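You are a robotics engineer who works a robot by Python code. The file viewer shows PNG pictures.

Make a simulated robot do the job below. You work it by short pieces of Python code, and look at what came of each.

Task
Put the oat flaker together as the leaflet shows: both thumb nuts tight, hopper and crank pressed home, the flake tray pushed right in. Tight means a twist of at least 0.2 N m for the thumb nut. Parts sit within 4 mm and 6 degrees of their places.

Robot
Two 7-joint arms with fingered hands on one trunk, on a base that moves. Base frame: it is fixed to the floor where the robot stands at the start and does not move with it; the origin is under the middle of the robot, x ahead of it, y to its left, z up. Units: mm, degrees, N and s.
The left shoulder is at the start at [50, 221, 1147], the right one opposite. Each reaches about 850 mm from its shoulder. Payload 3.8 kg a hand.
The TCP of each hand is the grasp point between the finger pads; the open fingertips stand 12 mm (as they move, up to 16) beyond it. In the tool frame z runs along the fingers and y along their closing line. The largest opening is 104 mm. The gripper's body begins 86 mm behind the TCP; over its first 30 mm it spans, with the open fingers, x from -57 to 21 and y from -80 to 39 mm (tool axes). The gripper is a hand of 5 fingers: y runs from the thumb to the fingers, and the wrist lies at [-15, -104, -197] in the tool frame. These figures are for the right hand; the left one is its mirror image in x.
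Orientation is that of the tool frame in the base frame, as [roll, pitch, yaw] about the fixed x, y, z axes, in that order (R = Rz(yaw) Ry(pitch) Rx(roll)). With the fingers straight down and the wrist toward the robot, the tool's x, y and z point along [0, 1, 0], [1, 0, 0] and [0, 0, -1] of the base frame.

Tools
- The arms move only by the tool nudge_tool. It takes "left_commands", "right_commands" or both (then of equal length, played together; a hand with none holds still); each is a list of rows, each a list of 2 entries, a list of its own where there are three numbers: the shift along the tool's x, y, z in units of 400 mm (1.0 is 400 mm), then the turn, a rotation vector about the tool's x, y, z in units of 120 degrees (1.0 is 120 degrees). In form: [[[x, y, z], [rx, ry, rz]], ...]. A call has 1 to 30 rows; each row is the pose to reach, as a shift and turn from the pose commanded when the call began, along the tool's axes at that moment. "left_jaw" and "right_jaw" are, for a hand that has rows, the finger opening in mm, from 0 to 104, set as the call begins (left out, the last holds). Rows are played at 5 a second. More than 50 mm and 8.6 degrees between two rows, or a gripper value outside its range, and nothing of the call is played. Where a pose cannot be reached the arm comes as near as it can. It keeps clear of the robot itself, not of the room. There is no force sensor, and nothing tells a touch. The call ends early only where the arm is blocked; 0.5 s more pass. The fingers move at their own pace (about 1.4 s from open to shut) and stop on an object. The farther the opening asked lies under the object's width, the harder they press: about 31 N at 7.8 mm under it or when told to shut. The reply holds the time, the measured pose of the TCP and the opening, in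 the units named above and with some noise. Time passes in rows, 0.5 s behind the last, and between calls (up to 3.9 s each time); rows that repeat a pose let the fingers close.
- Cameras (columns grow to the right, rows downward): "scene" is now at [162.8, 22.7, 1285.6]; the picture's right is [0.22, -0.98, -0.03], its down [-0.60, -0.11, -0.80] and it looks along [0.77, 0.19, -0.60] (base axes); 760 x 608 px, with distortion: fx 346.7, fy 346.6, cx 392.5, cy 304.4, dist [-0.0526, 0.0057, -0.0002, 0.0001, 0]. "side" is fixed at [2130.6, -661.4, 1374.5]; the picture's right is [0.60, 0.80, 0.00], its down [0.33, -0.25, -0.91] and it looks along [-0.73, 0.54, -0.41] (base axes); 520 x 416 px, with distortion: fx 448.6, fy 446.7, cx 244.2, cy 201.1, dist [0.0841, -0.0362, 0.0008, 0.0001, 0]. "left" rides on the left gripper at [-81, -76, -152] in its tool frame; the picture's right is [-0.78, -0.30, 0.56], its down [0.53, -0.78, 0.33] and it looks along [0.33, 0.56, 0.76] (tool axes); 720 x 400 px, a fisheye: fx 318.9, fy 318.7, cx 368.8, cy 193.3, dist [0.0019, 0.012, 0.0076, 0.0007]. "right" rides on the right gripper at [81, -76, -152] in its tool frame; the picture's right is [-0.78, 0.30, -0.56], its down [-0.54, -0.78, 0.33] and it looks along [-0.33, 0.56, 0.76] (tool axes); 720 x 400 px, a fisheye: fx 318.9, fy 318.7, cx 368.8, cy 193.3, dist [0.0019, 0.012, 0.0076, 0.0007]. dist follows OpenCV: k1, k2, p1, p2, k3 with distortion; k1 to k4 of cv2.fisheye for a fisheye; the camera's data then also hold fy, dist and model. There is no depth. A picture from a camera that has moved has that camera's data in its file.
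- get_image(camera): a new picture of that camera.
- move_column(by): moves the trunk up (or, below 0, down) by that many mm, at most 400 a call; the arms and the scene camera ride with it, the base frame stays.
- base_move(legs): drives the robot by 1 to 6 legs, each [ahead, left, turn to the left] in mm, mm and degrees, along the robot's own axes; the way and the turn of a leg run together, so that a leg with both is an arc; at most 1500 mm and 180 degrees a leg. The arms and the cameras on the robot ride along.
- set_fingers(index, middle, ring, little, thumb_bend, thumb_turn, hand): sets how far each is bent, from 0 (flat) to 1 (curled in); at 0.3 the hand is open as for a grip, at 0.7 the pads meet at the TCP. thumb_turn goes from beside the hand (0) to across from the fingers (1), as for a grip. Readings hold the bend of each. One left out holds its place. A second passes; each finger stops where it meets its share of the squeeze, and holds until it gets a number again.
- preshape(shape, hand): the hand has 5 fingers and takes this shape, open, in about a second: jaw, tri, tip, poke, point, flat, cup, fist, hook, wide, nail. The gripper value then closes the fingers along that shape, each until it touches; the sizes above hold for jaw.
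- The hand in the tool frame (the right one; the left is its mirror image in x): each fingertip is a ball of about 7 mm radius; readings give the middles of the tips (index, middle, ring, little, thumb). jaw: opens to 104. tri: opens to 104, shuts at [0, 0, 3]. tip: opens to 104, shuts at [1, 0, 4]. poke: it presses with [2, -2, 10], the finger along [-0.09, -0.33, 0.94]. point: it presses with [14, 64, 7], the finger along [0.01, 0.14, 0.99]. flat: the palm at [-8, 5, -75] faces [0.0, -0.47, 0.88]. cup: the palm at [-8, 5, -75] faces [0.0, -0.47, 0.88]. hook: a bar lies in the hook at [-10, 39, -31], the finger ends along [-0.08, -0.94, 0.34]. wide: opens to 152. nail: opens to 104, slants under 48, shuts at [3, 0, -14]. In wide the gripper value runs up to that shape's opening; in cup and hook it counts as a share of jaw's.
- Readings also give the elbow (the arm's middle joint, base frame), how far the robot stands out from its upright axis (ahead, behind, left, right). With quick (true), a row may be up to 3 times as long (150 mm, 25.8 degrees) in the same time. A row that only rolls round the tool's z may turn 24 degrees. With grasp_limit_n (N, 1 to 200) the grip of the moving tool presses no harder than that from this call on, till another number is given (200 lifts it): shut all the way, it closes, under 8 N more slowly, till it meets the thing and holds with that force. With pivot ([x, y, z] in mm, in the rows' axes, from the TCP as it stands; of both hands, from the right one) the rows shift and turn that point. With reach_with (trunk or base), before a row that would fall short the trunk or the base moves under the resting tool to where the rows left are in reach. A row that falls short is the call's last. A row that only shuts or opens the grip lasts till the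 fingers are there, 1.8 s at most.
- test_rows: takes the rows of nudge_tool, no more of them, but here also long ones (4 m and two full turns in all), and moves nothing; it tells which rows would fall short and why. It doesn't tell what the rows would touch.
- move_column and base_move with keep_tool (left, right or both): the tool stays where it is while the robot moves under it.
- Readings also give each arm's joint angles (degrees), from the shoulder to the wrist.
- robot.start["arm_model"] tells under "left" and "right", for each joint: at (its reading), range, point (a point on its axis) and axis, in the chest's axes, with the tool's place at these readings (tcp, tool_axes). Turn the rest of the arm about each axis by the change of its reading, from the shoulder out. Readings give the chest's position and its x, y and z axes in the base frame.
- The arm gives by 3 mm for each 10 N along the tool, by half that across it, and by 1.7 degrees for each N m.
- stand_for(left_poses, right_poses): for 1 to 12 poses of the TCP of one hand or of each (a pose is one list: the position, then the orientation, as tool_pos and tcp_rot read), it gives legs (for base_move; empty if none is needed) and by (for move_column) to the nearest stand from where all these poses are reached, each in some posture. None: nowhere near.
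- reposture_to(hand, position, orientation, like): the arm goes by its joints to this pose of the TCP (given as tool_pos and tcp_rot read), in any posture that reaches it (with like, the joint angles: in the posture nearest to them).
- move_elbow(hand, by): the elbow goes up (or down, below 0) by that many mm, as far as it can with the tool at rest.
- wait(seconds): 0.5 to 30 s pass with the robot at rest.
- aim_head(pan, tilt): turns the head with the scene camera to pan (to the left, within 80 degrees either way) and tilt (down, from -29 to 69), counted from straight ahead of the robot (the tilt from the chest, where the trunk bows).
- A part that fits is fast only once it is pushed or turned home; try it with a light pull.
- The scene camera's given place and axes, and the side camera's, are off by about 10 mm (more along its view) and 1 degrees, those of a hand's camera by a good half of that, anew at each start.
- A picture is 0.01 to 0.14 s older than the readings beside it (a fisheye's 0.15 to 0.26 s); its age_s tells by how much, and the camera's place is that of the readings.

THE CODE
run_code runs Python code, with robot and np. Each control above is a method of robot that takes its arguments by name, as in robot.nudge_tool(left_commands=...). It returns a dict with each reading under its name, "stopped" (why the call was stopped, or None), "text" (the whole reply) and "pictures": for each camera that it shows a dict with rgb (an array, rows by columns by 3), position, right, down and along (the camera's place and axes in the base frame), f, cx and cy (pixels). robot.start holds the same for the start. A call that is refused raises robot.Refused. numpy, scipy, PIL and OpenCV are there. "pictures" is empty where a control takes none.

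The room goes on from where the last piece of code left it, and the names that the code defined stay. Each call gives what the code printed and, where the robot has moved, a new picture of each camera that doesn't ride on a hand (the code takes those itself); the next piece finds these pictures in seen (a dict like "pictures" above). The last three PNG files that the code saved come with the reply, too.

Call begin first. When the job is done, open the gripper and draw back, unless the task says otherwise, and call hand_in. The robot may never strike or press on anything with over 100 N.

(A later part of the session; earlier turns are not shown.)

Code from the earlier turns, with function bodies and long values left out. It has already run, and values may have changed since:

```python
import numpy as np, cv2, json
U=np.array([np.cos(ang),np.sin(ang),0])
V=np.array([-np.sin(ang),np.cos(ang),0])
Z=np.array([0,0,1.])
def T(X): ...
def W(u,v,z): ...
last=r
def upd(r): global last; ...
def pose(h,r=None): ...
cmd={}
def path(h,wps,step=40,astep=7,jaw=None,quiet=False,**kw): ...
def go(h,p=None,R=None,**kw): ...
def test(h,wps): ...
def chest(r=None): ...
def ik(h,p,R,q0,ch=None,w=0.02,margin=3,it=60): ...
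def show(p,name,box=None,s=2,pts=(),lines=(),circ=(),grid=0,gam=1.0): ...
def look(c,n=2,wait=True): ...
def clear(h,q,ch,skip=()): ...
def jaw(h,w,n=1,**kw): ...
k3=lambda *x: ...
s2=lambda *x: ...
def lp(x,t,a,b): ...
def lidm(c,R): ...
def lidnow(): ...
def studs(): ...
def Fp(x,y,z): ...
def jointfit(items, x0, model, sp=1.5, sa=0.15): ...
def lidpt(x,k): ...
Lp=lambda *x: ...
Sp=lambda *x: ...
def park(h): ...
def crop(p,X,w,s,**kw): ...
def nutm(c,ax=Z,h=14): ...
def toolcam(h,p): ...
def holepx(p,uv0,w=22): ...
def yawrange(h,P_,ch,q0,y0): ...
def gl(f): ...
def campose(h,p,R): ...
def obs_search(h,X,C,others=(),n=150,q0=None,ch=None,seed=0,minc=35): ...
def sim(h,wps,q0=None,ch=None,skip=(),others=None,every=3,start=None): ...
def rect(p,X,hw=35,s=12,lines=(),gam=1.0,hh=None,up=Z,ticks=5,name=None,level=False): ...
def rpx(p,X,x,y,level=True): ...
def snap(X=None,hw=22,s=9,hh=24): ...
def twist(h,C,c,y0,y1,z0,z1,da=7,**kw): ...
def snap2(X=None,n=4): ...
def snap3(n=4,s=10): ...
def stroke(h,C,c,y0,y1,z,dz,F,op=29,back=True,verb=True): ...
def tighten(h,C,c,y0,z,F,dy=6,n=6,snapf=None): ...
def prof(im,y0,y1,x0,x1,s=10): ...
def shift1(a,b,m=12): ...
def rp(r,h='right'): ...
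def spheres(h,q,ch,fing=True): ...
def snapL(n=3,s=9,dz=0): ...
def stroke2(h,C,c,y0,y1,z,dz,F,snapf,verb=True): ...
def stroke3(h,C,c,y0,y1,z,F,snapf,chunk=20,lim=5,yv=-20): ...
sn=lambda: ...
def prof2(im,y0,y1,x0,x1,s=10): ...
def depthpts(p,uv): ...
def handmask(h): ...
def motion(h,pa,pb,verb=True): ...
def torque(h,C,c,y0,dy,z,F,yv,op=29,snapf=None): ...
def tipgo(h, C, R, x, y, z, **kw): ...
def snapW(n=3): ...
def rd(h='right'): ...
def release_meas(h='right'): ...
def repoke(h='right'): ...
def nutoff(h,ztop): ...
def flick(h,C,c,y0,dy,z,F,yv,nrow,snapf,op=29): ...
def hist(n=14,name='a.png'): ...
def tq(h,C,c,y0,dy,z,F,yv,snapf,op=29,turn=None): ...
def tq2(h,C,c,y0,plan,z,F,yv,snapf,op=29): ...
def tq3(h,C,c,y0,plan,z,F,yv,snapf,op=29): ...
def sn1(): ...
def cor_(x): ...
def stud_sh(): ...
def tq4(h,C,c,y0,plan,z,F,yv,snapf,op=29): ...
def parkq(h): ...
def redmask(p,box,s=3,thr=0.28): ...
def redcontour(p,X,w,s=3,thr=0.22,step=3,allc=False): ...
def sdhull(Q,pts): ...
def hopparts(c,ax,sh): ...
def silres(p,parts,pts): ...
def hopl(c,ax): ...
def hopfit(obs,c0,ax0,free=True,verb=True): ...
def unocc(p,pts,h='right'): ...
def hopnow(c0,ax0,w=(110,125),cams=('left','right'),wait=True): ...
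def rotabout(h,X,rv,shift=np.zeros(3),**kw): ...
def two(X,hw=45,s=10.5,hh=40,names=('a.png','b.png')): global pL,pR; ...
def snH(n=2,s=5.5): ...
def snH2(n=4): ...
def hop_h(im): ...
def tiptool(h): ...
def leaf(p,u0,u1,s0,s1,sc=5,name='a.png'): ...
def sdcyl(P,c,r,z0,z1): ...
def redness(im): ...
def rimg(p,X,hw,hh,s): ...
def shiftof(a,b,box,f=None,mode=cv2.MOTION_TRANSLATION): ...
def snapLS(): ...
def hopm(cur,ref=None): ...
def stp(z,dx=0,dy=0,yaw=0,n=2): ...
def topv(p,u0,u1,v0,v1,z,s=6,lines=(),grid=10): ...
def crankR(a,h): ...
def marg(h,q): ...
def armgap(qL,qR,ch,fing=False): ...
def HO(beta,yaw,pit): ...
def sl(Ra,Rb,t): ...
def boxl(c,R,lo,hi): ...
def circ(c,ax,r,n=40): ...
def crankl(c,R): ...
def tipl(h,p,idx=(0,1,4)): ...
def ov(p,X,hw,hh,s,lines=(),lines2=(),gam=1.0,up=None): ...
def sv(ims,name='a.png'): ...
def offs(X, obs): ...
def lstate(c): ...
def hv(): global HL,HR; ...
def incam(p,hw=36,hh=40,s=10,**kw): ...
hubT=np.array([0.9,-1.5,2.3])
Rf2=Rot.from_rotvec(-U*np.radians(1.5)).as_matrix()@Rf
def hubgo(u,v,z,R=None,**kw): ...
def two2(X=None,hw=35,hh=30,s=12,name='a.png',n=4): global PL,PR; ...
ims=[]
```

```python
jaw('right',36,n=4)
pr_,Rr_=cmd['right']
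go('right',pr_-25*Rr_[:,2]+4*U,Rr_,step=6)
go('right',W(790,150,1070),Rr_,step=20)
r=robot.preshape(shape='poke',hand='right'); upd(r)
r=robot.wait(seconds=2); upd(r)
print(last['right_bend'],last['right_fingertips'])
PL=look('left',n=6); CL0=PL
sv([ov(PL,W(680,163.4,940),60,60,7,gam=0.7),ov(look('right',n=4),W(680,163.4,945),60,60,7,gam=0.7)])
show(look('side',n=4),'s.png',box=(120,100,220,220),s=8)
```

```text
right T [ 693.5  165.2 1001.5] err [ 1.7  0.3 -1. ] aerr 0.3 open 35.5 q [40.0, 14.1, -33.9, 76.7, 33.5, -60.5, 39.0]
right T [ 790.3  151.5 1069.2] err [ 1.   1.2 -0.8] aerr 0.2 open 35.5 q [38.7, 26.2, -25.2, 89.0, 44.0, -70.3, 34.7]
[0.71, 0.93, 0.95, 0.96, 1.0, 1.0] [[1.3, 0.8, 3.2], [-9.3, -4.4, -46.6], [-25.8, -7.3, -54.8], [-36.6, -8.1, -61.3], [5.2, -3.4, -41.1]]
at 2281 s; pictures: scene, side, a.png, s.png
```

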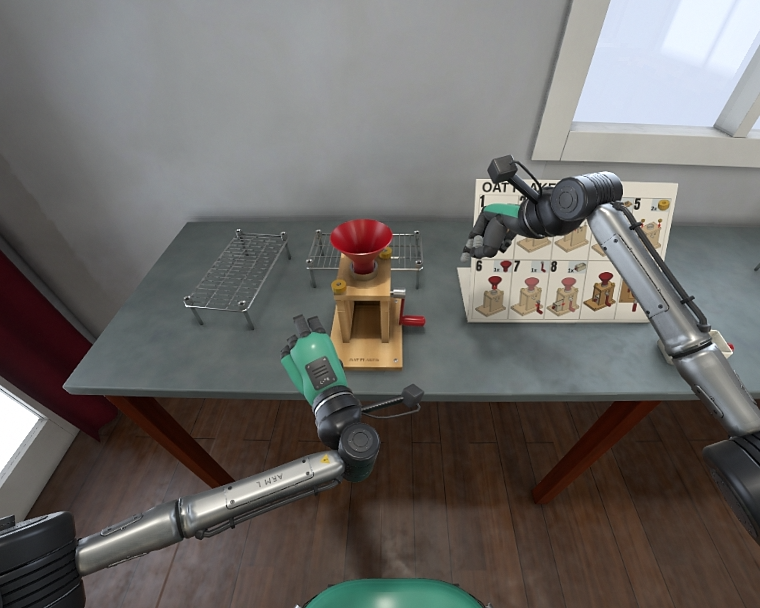

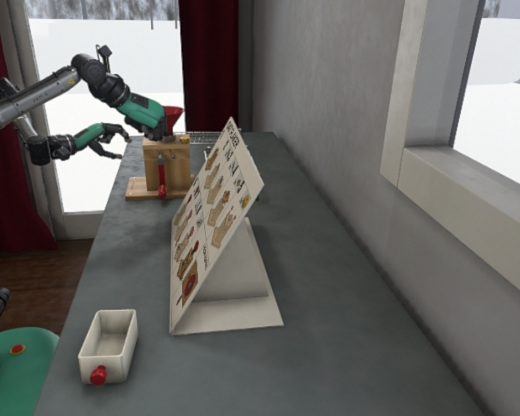

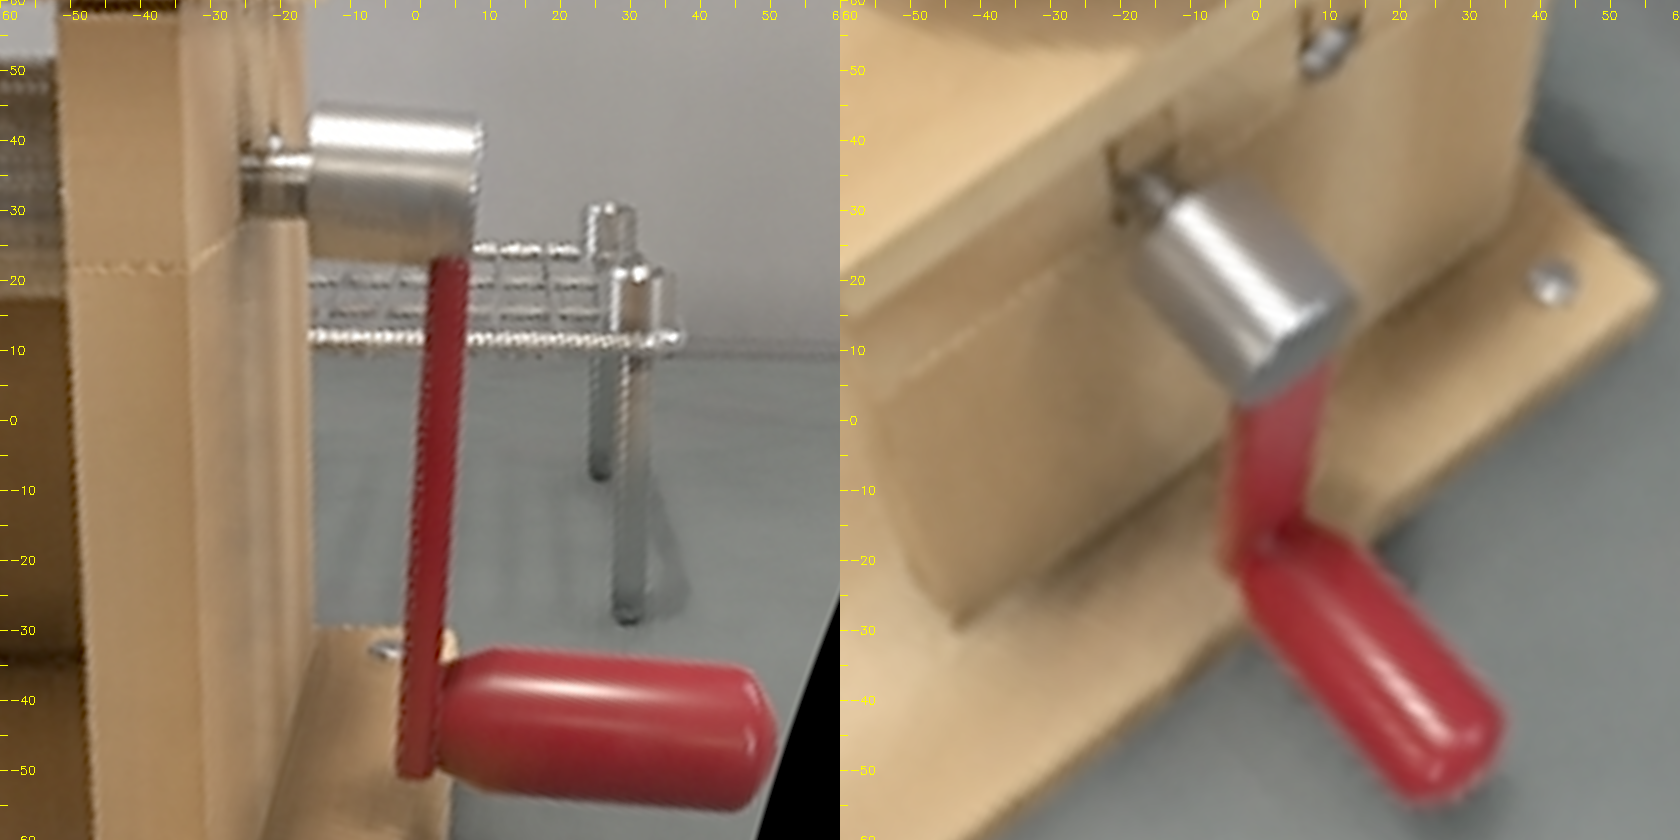

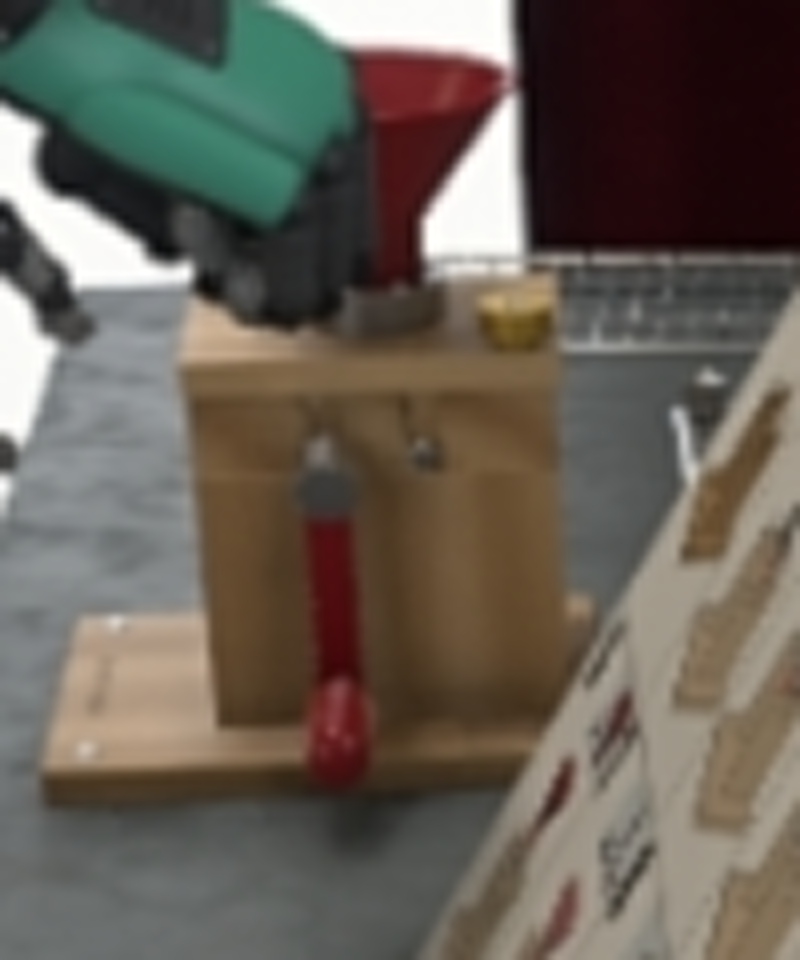

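```python
f=np.array([-0.09,-0.33,0.94]); f/=np.linalg.norm(f)
w=np.array([-17,-102,-207.]); w=w-(w@f)*f; w/=np.linalg.norm(w)
tipc=np.array([1.5,0.5,3.3])
def pokeR(ang,d=None):
    d=-U if d is None else d
    e=np.cross(d,Z); e/=np.linalg.norm(e)      # for d=-U: +V
    ww=-np.cos(np.radians(ang))*e+np.sin(np.radians(ang))*np.cross(e,d)
    return np.column_stack([d,ww,np.cross(d,ww)])@np.column_stack([f,w,np.cross(f,w)]).T
ch=chest(); qLn=np.array(last['left_joint angles']); oth=spheres('left',qLn,ch)
for ang in (25,40,55):
    Rp=pokeR(ang); pp=W(695.5,163,977)-Rp@tipc
    q,er=ik('right',pp,Rp,np.array(last['right_joint angles']),ch); print(ang,np.round(q),round(er,2),clear('right',q,ch,skip=('flaker',)),armgap(qLn,q,ch),np.round(T(pp+Rp@np.array([-15,-104,-197]))),np.round(T(pp+Rp@np.array([81,-76,-152]))),np.round(T(pp+Rp@np.array([-58,20,-40]))))
Rp=pokeR(40)
wps=[(W(770,160,1020)-Rp@tipc,Rp),(W(730,163,980)-Rp@tipc,Rp),(W(680,163,977)-Rp@tipc,Rp)]
sim('right',wps,others=oth); print(test('right',wps))
```

```text
25 [ 17.   1.  -7.  78.  45. -43.  67.] 0.01 (37, 'hopper', 'finger') (95, 'cam', 'wrist') [ 848.   11. 1049.] [ 823.  103. 1105.] [737. 129. 923.]
40 [ 23.   2.  -9.  77.  38. -57.  84.] 0.01 (31, 'hopper', 'finger') (118, 'cam', 'base') [ 848.   35. 1086.] [ 823.  138. 1116.] [737. 116. 934.]
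55 [ 31.   4. -12.  71.  40. -70.  96.] 0.01 (26, 'hopper', 'finger') (135, 'cam', 'base') [ 848.   68. 1115.] [ 823.  175. 1118.] [737. 107. 947.]
0 [ 789.  151. 1066.] [ 38.  25. -23.  88.  45. -70.  39.] 0.0 (86, 'leaf', 'finger') 182 elb [1004. -241. 1127.]
3 [ 784.  153. 1053.] [ 34.  22. -18.  86.  46. -69.  51.] 0.0 (73, 'leaf', 'finger') 179 elb [ 992. -252. 1112.]
6 [ 780.  154. 1041.] [ 30.  19. -13.  85.  47. -68.  64.] 0.0 (64, 'leaf', 'finger') 179 elb [ 978. -265. 1096.]
9 [ 776.  156. 1028.] [ 25.  15.  -9.  84.  47. -66.  76.] 0.0 (59, 'leaf', 'finger') 181 elb [ 960. -280. 1080.]
12 [ 753.  159. 1000.] [ 22.   9.  -7.  82.  45. -61.  84.] 0.0 (50, 'leaf', 'finger') 155 elb [ 935. -292. 1068.]
15 [683. 161. 977.] [ 23.   3. -12.  77.  38. -55.  87.] 0.0 (6, 'flaker', 'finger') 109 elb [ 898. -287. 1067.]
every row is in reach
right fingertips at the last pose, as now bent (base frame): [[1077.0, -157.0, 976.0], [1104.0, -200.0, 983.0], [1100.0, -217.0, 977.0], [1099.0, -229.0, 972.0], [1107.0, -186.0, 991.0]]
at 2281 s; pictures: scene, side
```

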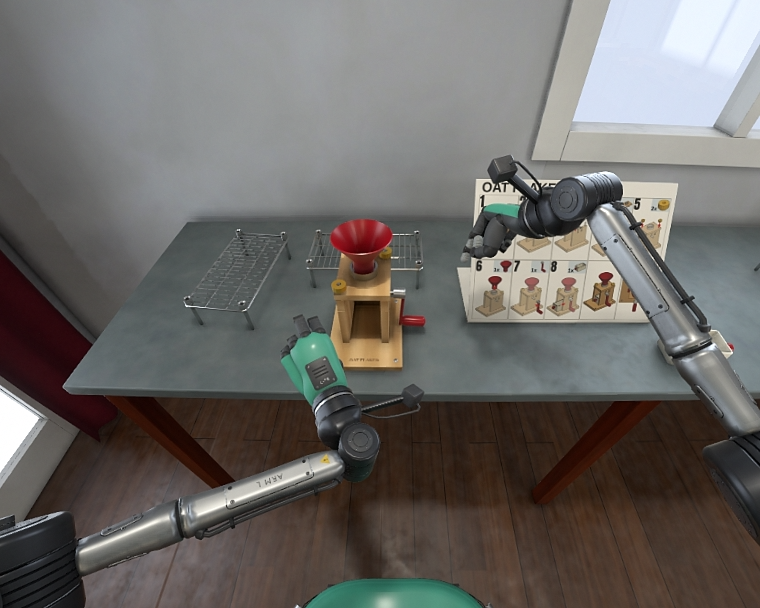

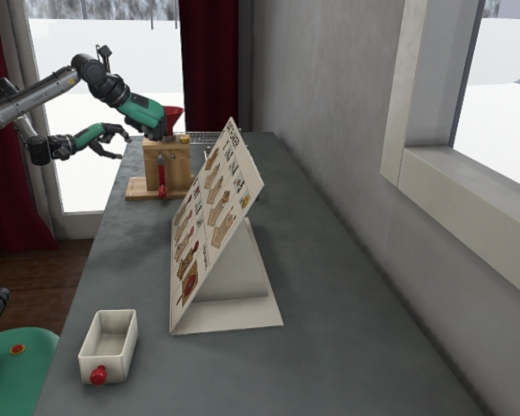

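```python
def pokego(u,v,z,**kw): return go('right',W(u,v,z)-Rp@tipc,Rp,**kw)
path('right',wps[:2],step=20)
pokego(704,163,976.5,step=8)
PL=look('left',n=4); PR=look('right',n=4,wait=False); X=W(690,163.4,974)
sv([ov(PL,X,40,35,10,lines2=tipl('right',PL,(0,)),gam=0.7),ov(PR,X,40,35,10,lines2=tipl('right',PR,(0,)),gam=0.7)])
show(PR,'r.png'); show(PL,'l.png')
```

```text
right T [733.9 162.2 980.6] err [1.7 0.8 0.5] aerr 0.2 open 0.0 q [24.1, 13.3, -16.2, 78.1, 48.2, -53.8, 88.6]
right T [706.4 161.8 974.6] err [ 0.2  1.2 -2. ] aerr 0.2 open 0.0 q [24.6, 11.8, -19.1, 77.4, 45.8, -51.7, 91.3]
at 2287 s; pictures: scene, side, a.png, r.png, l.png
```

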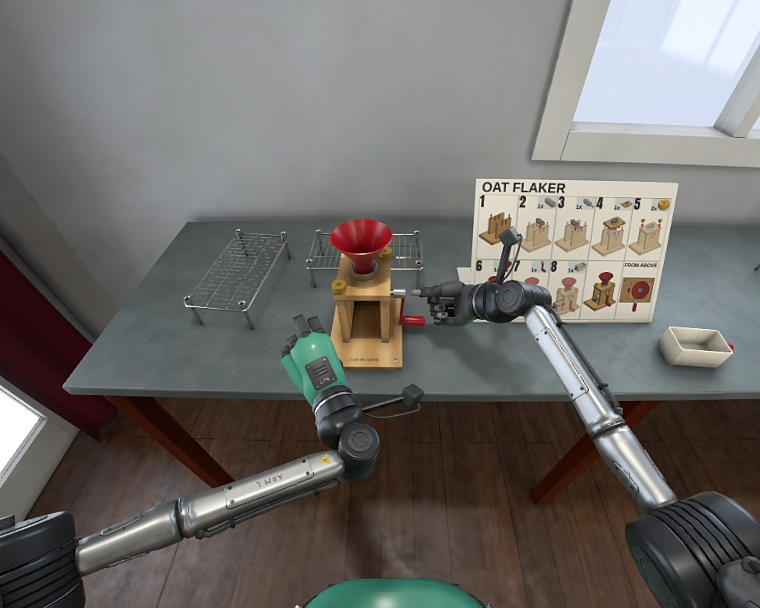

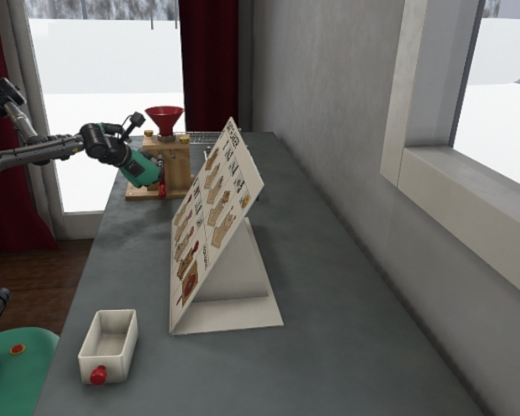

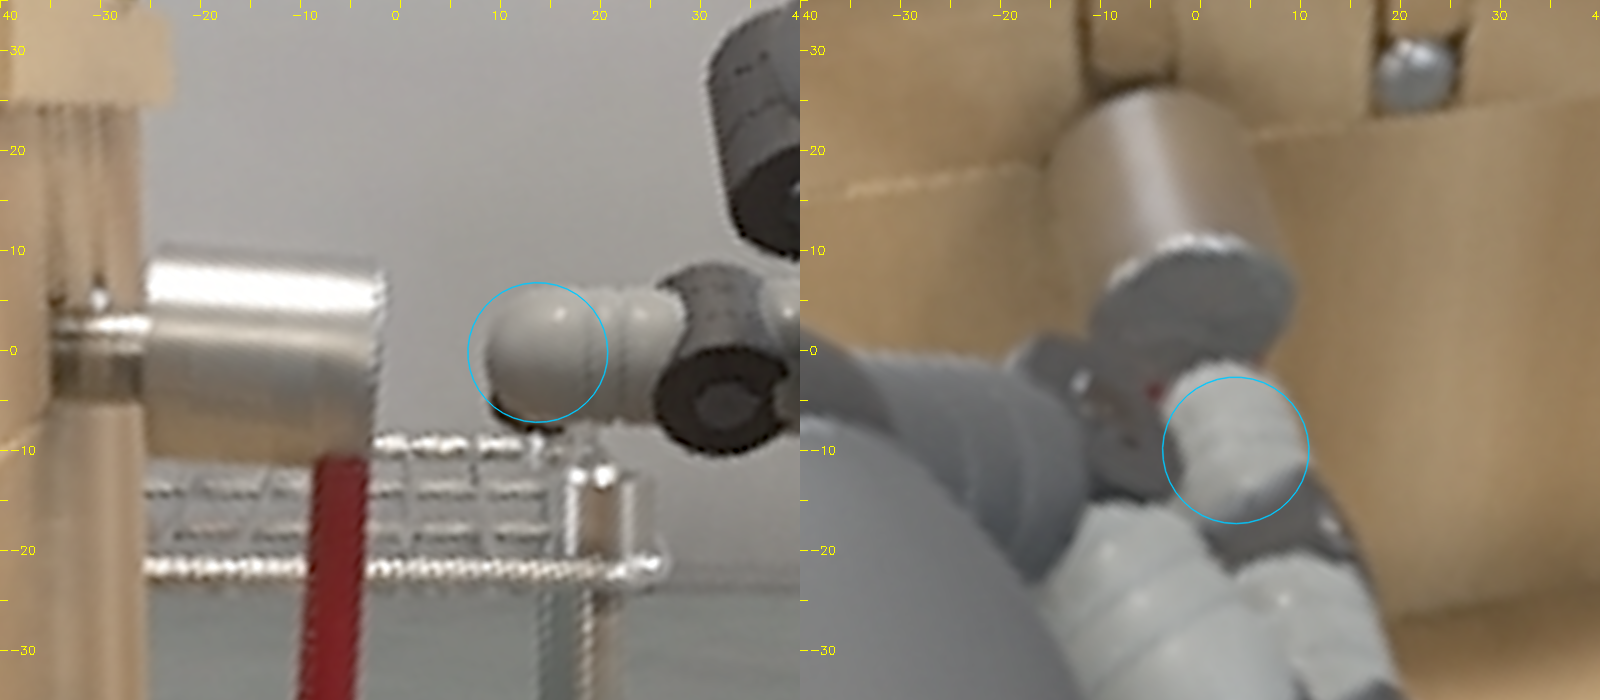

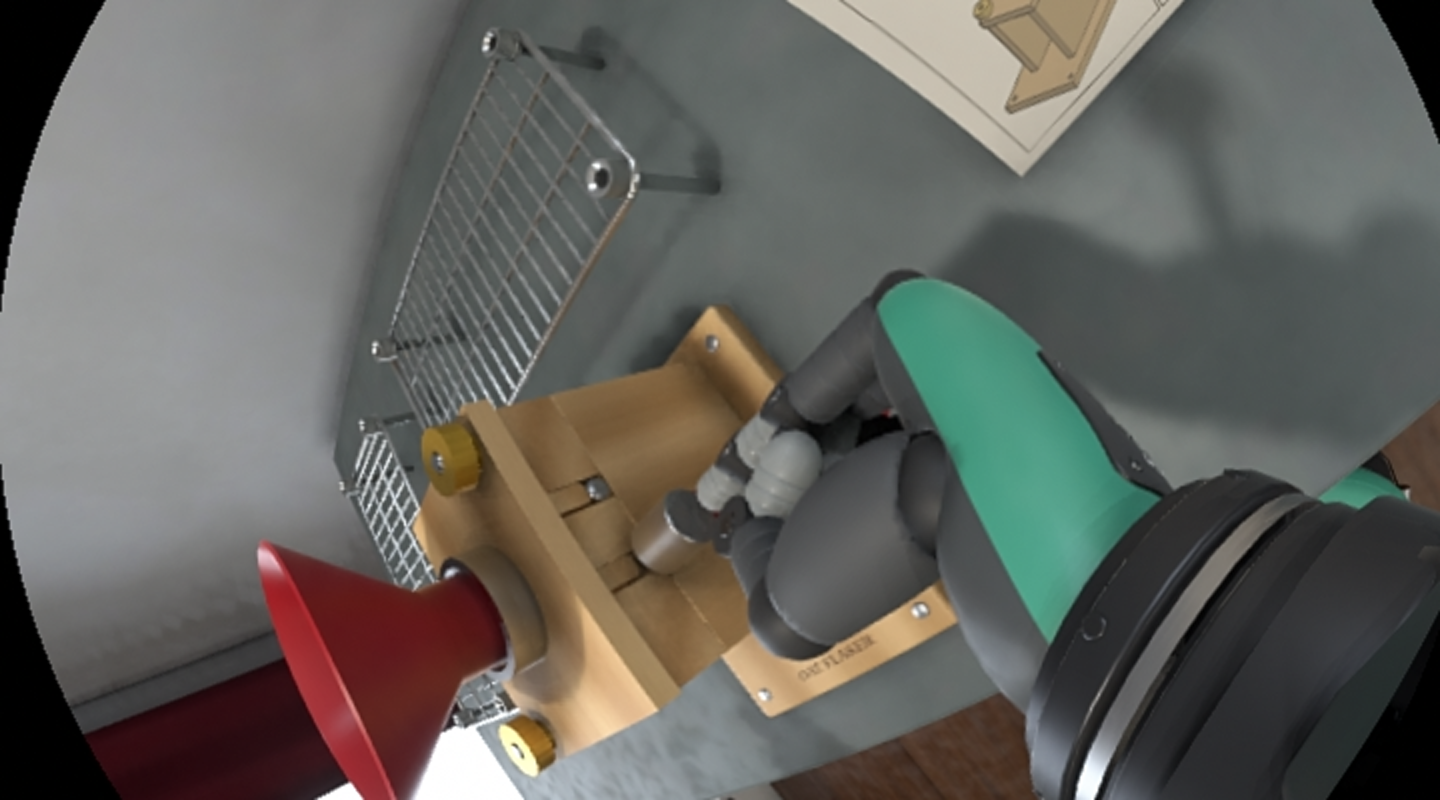

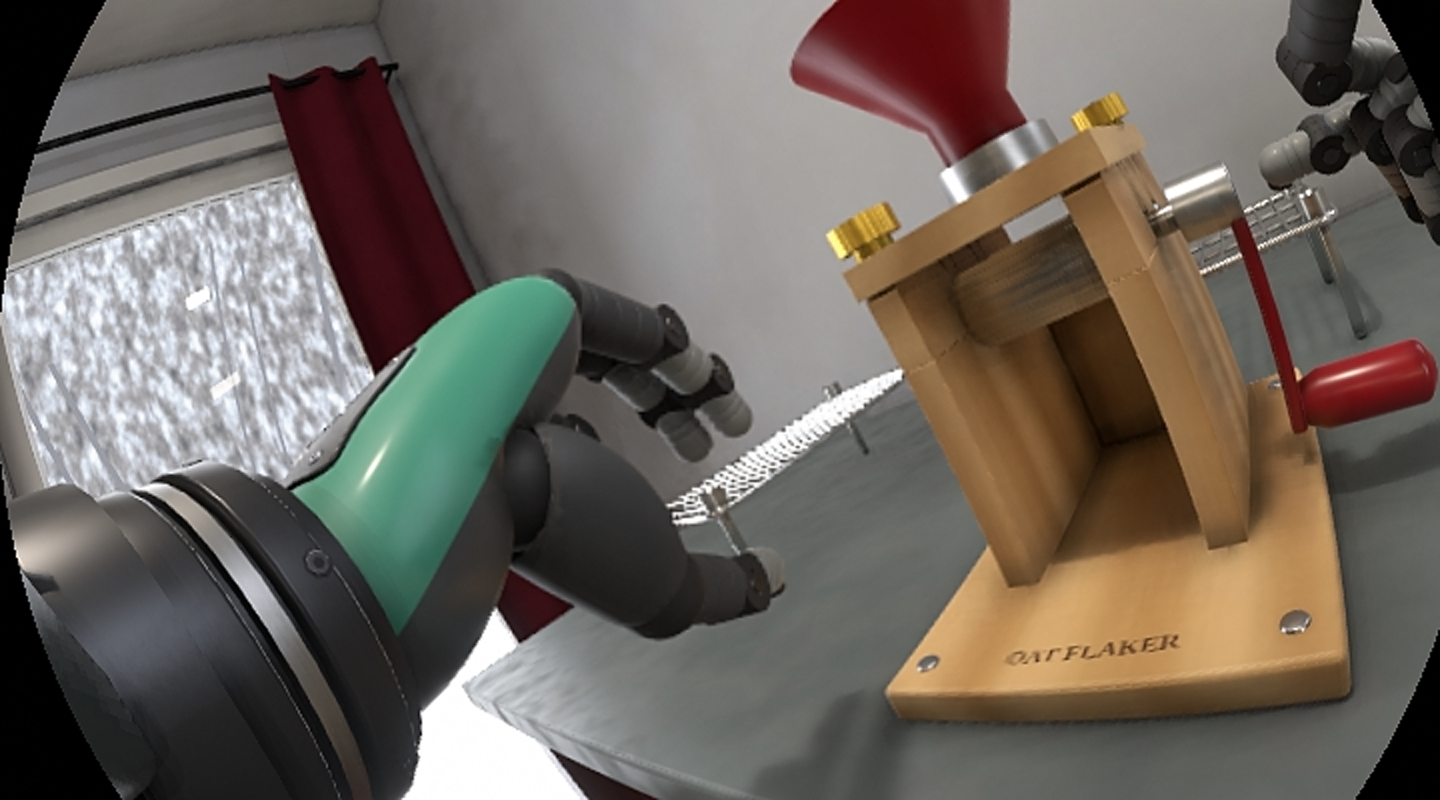

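```python
XC=W(680,163.4,950)
def snapC(n=3): return rimg(look('left',n=n),XC,60,60,6)
refC=rimg(CL0,XC,60,60,6)
def barx(im,y0,y1):
    rr=np.clip(redness(im[y0:y1,300:460])-0.3,0,0.15); return (rr.sum(0)@np.arange(300,460))/rr.sum()/6-60
def crm(im):
    s0,_=shiftof(refC,im,(10,20,200,600))
    top=barx(im,300,330)-s0[0]/6; bot=barx(im,480,510)-s0[0]/6
    return 'bar top u %.2f lean %.1f deg'%(680+top,np.degrees(np.arctan((bot-top)/30)))
print(crm(refC))
frames=[]
def pst(u,v=163,z=976.3):
    pokego(u,v,z,step=3,quiet=True)
    im=snapC(); frames.append(im)
    p_,R_=pose('right'); m=T(p_+R_@tipc)
    print(u,'meas',np.round(m,1),'give %.1f'%(m[0]-u),'tip',last['right_fingertips'][0],crm(im))
    return m[0]-u
for u in (692,688,684):
    g=pst(u)
sv([np.clip(x[:,100:640],0,255).astype(np.uint8) for x in frames[-3:]])
```

```text
bar top u 683.87 lean -4.0 deg
692 meas [692.5 162.1 975.4] give 0.5 tip [2.9, 0.3, 3.1] bar top u 683.83 lean -4.1 deg
688 meas [692.5 162.7 975.9] give 4.5 tip [1.5, 0.3, 3.3] bar top u 685.11 lean -0.9 deg
684 meas [694.  163.3 977. ] give 10.0 tip [1.5, 0.3, 3.3] bar top u 685.25 lean -0.2 deg
at 2291 s; pictures: scene, side, a.png
```

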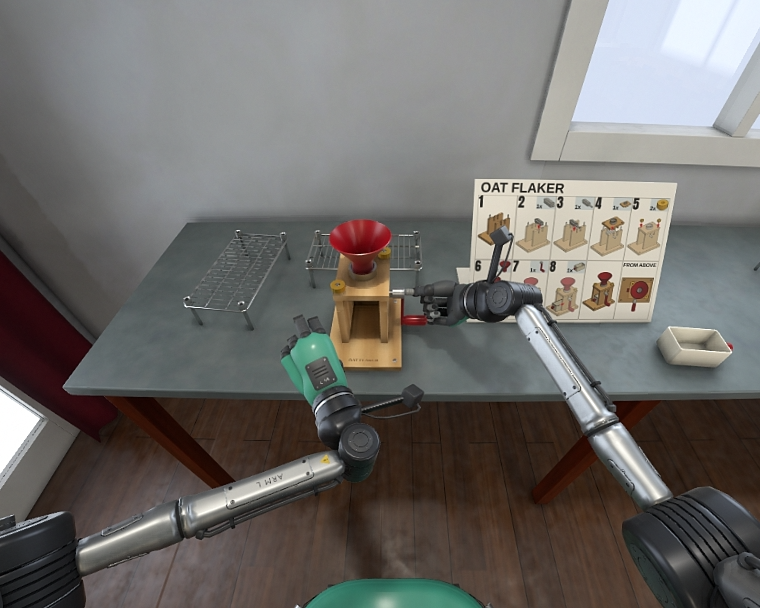

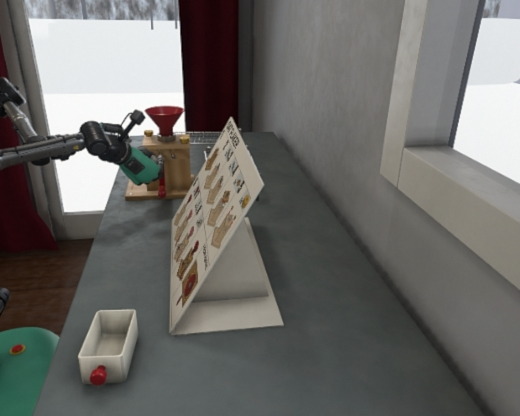

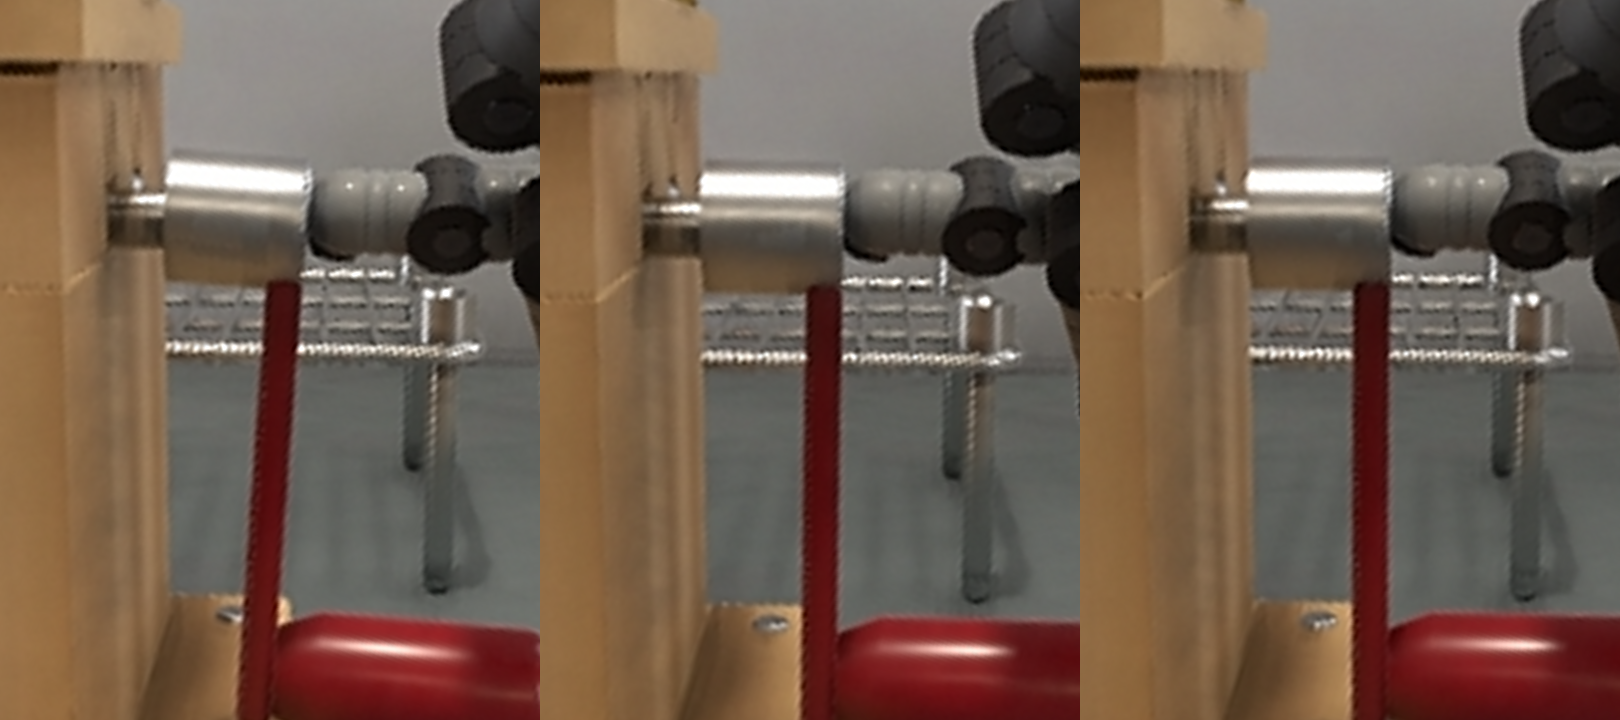

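```python
g=pst(700); r=robot.wait(seconds=1.5); upd(r); im=snapC(); print(crm(im))
sv([np.clip(x[:,100:640],0,255).astype(np.uint8) for x in (frames[-2],im)])
```

```text
700 meas [700.  163.8 975.1] give 0.0 tip [2.3, -0.5, 2.9] bar top u 685.07 lean -0.2 deg
bar top u 685.07 lean -0.2 deg
at 2295 s; pictures: scene, side, a.png
```

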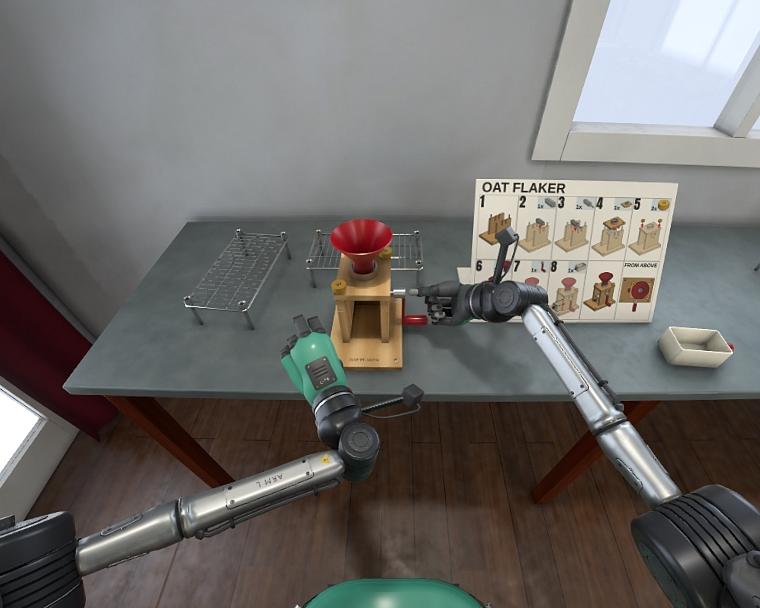

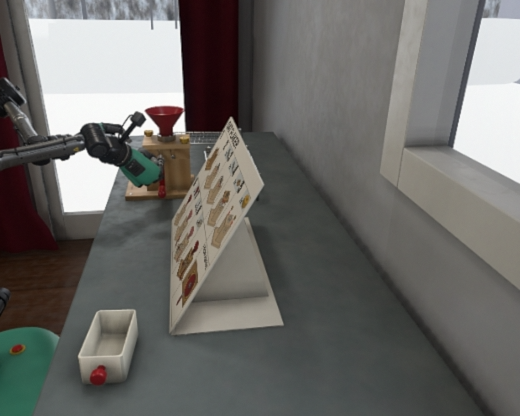

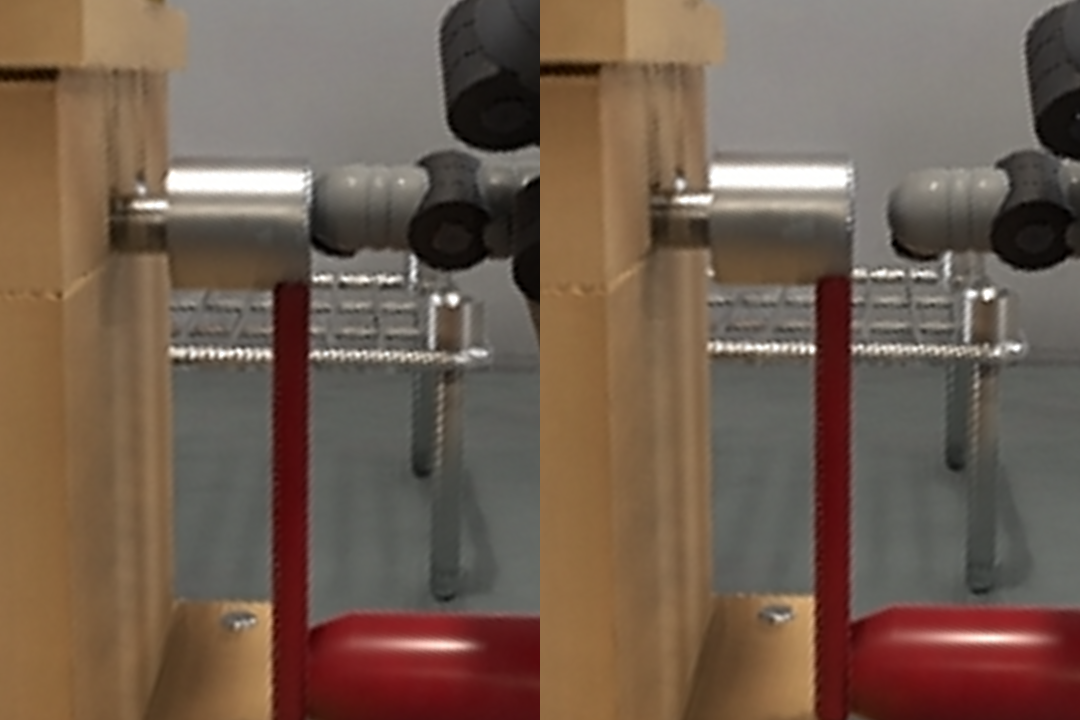

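```python
for u in (688,683,679):
    g=pst(u)
    if g>14: break
g=pst(702); print(crm(snapC()))
sv([np.clip(x[:,100:640],0,255).astype(np.uint8) for x in frames[-2:]])
```

```text
688 meas [692.9 163.8 975.9] give 4.9 tip [2.0, -0.3, 3.5] bar top u 685.06 lean -0.2 deg
683 meas [691.9 162.4 977. ] give 8.9 tip [1.3, 0.3, 2.6] bar top u 685.14 lean -0.3 deg
679 meas [692.1 164.1 975.8] give 13.1 tip [1.6, 0.8, 3.4] bar top u 685.39 lean -0.5 deg
702 meas [701.1 163.3 975.1] give -0.9 tip [2.5, 0.5, 3.3] bar top u 685.15 lean -0.2 deg
bar top u 685.14 lean -0.2 deg
at 2302 s; pictures: scene, side, a.png
```

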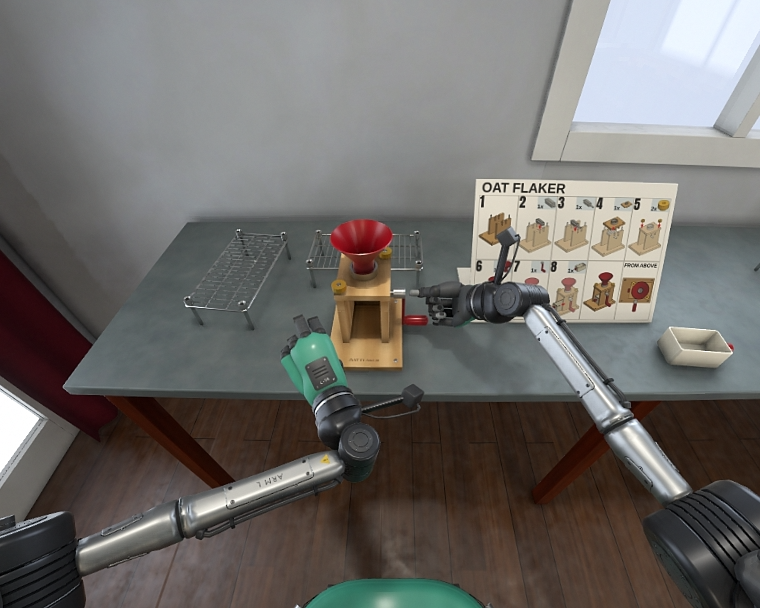

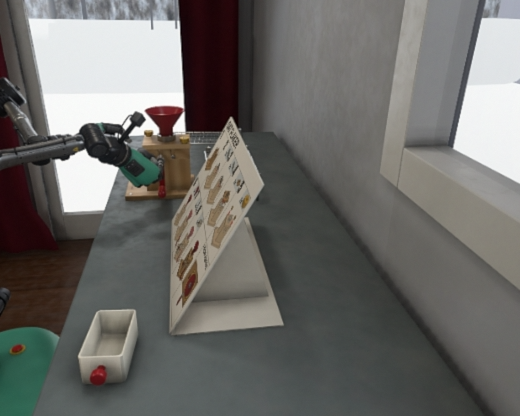

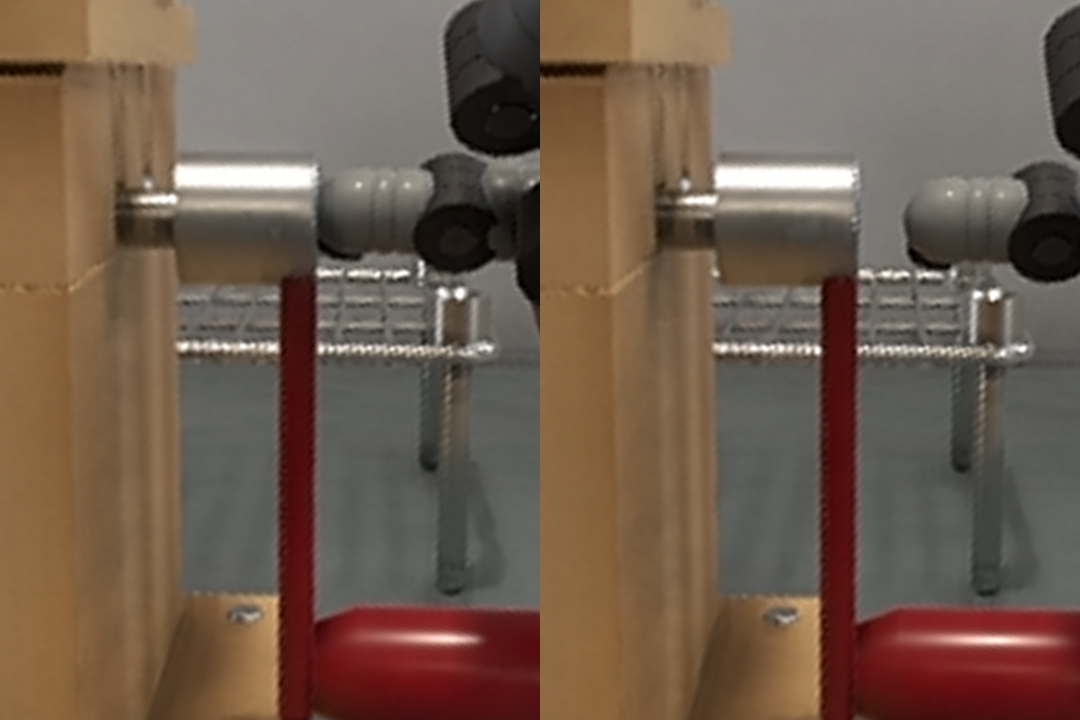

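```python
pokego(735,163,990,step=12)
go('right',W(770,155,1040),sl(Rp,Rf2,0.5))
go('right',W(740,162,1050),Rf2)
r=robot.preshape(shape='tri',hand='right'); upd(r)
jaw('right',40,n=5); r=robot.wait(seconds=1.5); upd(r)
print(last['right_fingertips'])
tp=np.array(last['right_fingertips']); assert tp[0,1]>24 and tp[1,1]>24 and tp[4,1]<-24 and tp[2,2]<-45
pg=W(676.5,162.3,978)-Rf2@hubT
go('right',pg-30*Rf2[:,2],Rf2,step=15); go('right',pg,Rf2,step=8)
two2(X=W(675,163.4,974),hw=30,hh=28,s=14,name='b.png')
print(crm(snapC()))
```

```text
right T [737.  160.2 987.6] err [-1.   0.  -2.5] aerr 0.4 open 0.0 q [25.7, 19.5, -22.6, 79.7, 52.6, -51.0, 93.2]
right T [ 770.6  155.  1041.1] err [ 0.6 -0.3  1.1] aerr 0.2 open 0.0 q [35.7, 28.9, -28.9, 84.5, 54.2, -60.0, 67.1]
right T [ 739.2  161.8 1048.1] err [-0.8  0.2 -1.9] aerr 0.4 open 0.0 q [47.1, 27.8, -42.6, 83.5, 46.0, -61.0, 44.5]
[[7.5, 26.8, 3.8], [-8.6, 26.6, 4.2], [-25.8, -7.3, -54.8], [-36.0, -7.4, -61.7], [-0.5, -27.6, 3.2]]
right T [ 690.7  163.3 1004.5] err [-1.7 -0.4 -1.8] aerr 0.3 open 39.6 q [46.0, 20.7, -46.0, 77.2, 39.7, -56.2, 47.1]
right T [679.1 164.7 978.9] err [ 1.   0.4 -0.7] aerr 0.3 open 39.6 q [45.0, 18.2, -47.0, 73.3, 37.9, -52.9, 46.8]
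bar top u 685.22 lean -0.1 deg
at 2315 s; pictures: scene, side, b.png
```

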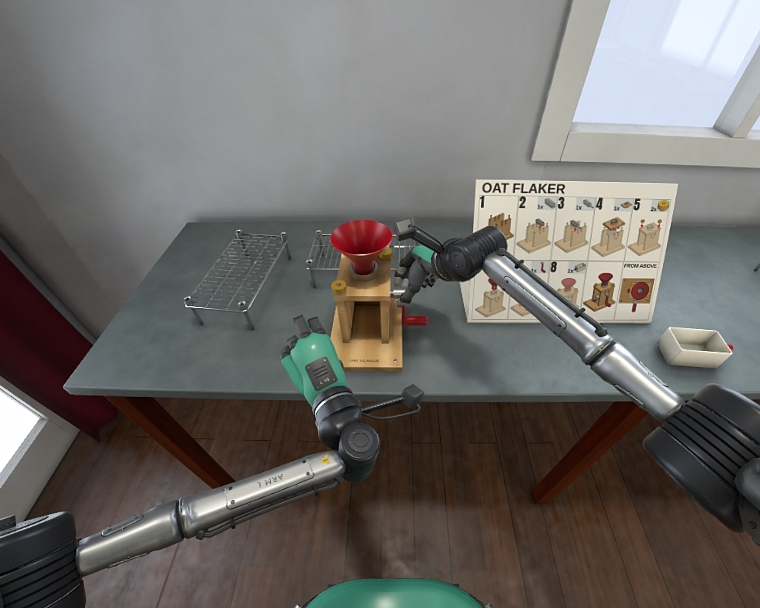

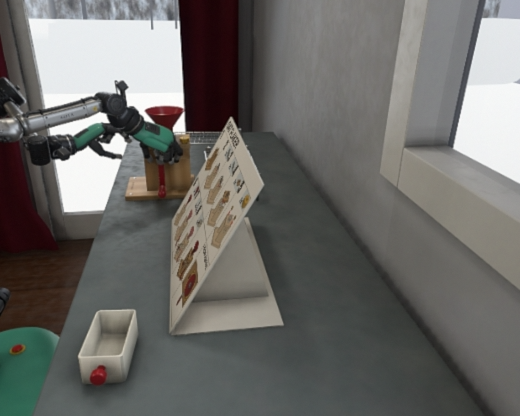

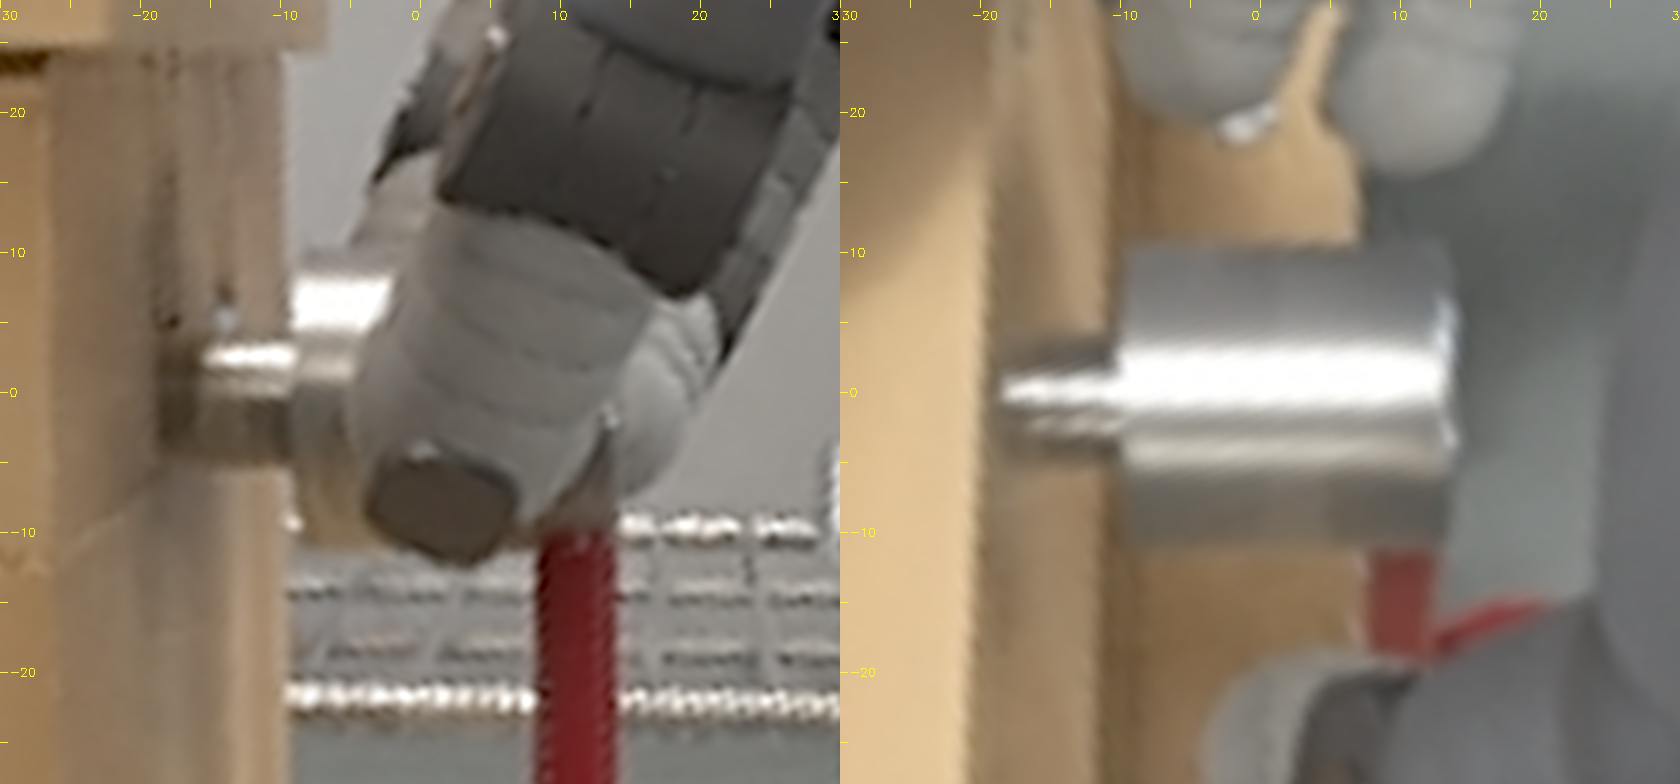

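```python
pg2=pg-2.5*U+0.7*Z
go('right',pg2,Rf2,quiet=True)
jaw('right',0,n=10,grasp_limit_n=5)
i0=snapC(); print(last['right_opening'],crm(i0))
for d in (2.5,5):
    go('right',pg2+d*U,Rf2,quiet=True); i1=snapC(); print(d,last['right_opening'],crm(i1))
jaw('right',40,n=5,grasp_limit_n=200)
pr_,Rr_=cmd['right']
go('right',pr_-30*Rr_[:,2]+4*U,Rr_,step=8)
go('right',W(790,130,1080),Rr_,step=20)
i2=snapC(); print(crm(i2))
sv([np.clip(x[:,100:640],0,255).astype(np.uint8) for x in (i0,i1,i2)])
```

```text
18.1 bar top u 685.18 lean -0.1 deg
2.5 18.0 bar top u 685.89 lean -0.2 deg
5 18.0 bar top u 688.10 lean -0.3 deg
right T [ 698.5  165.7 1006.9] err [ 0.6  1.  -0.1] aerr 0.2 open 41.0 q [45.7, 21.2, -45.1, 77.4, 40.2, -56.4, 46.1]
right T [ 791.   130.5 1079.5] err [ 1.2 -0.  -0.5] aerr 0.3 open 41.0 q [43.3, 37.9, -37.4, 95.2, 51.6, -65.1, 44.6]
bar top u 688.06 lean -0.3 deg
at 2327 s; pictures: scene, side, a.png
```

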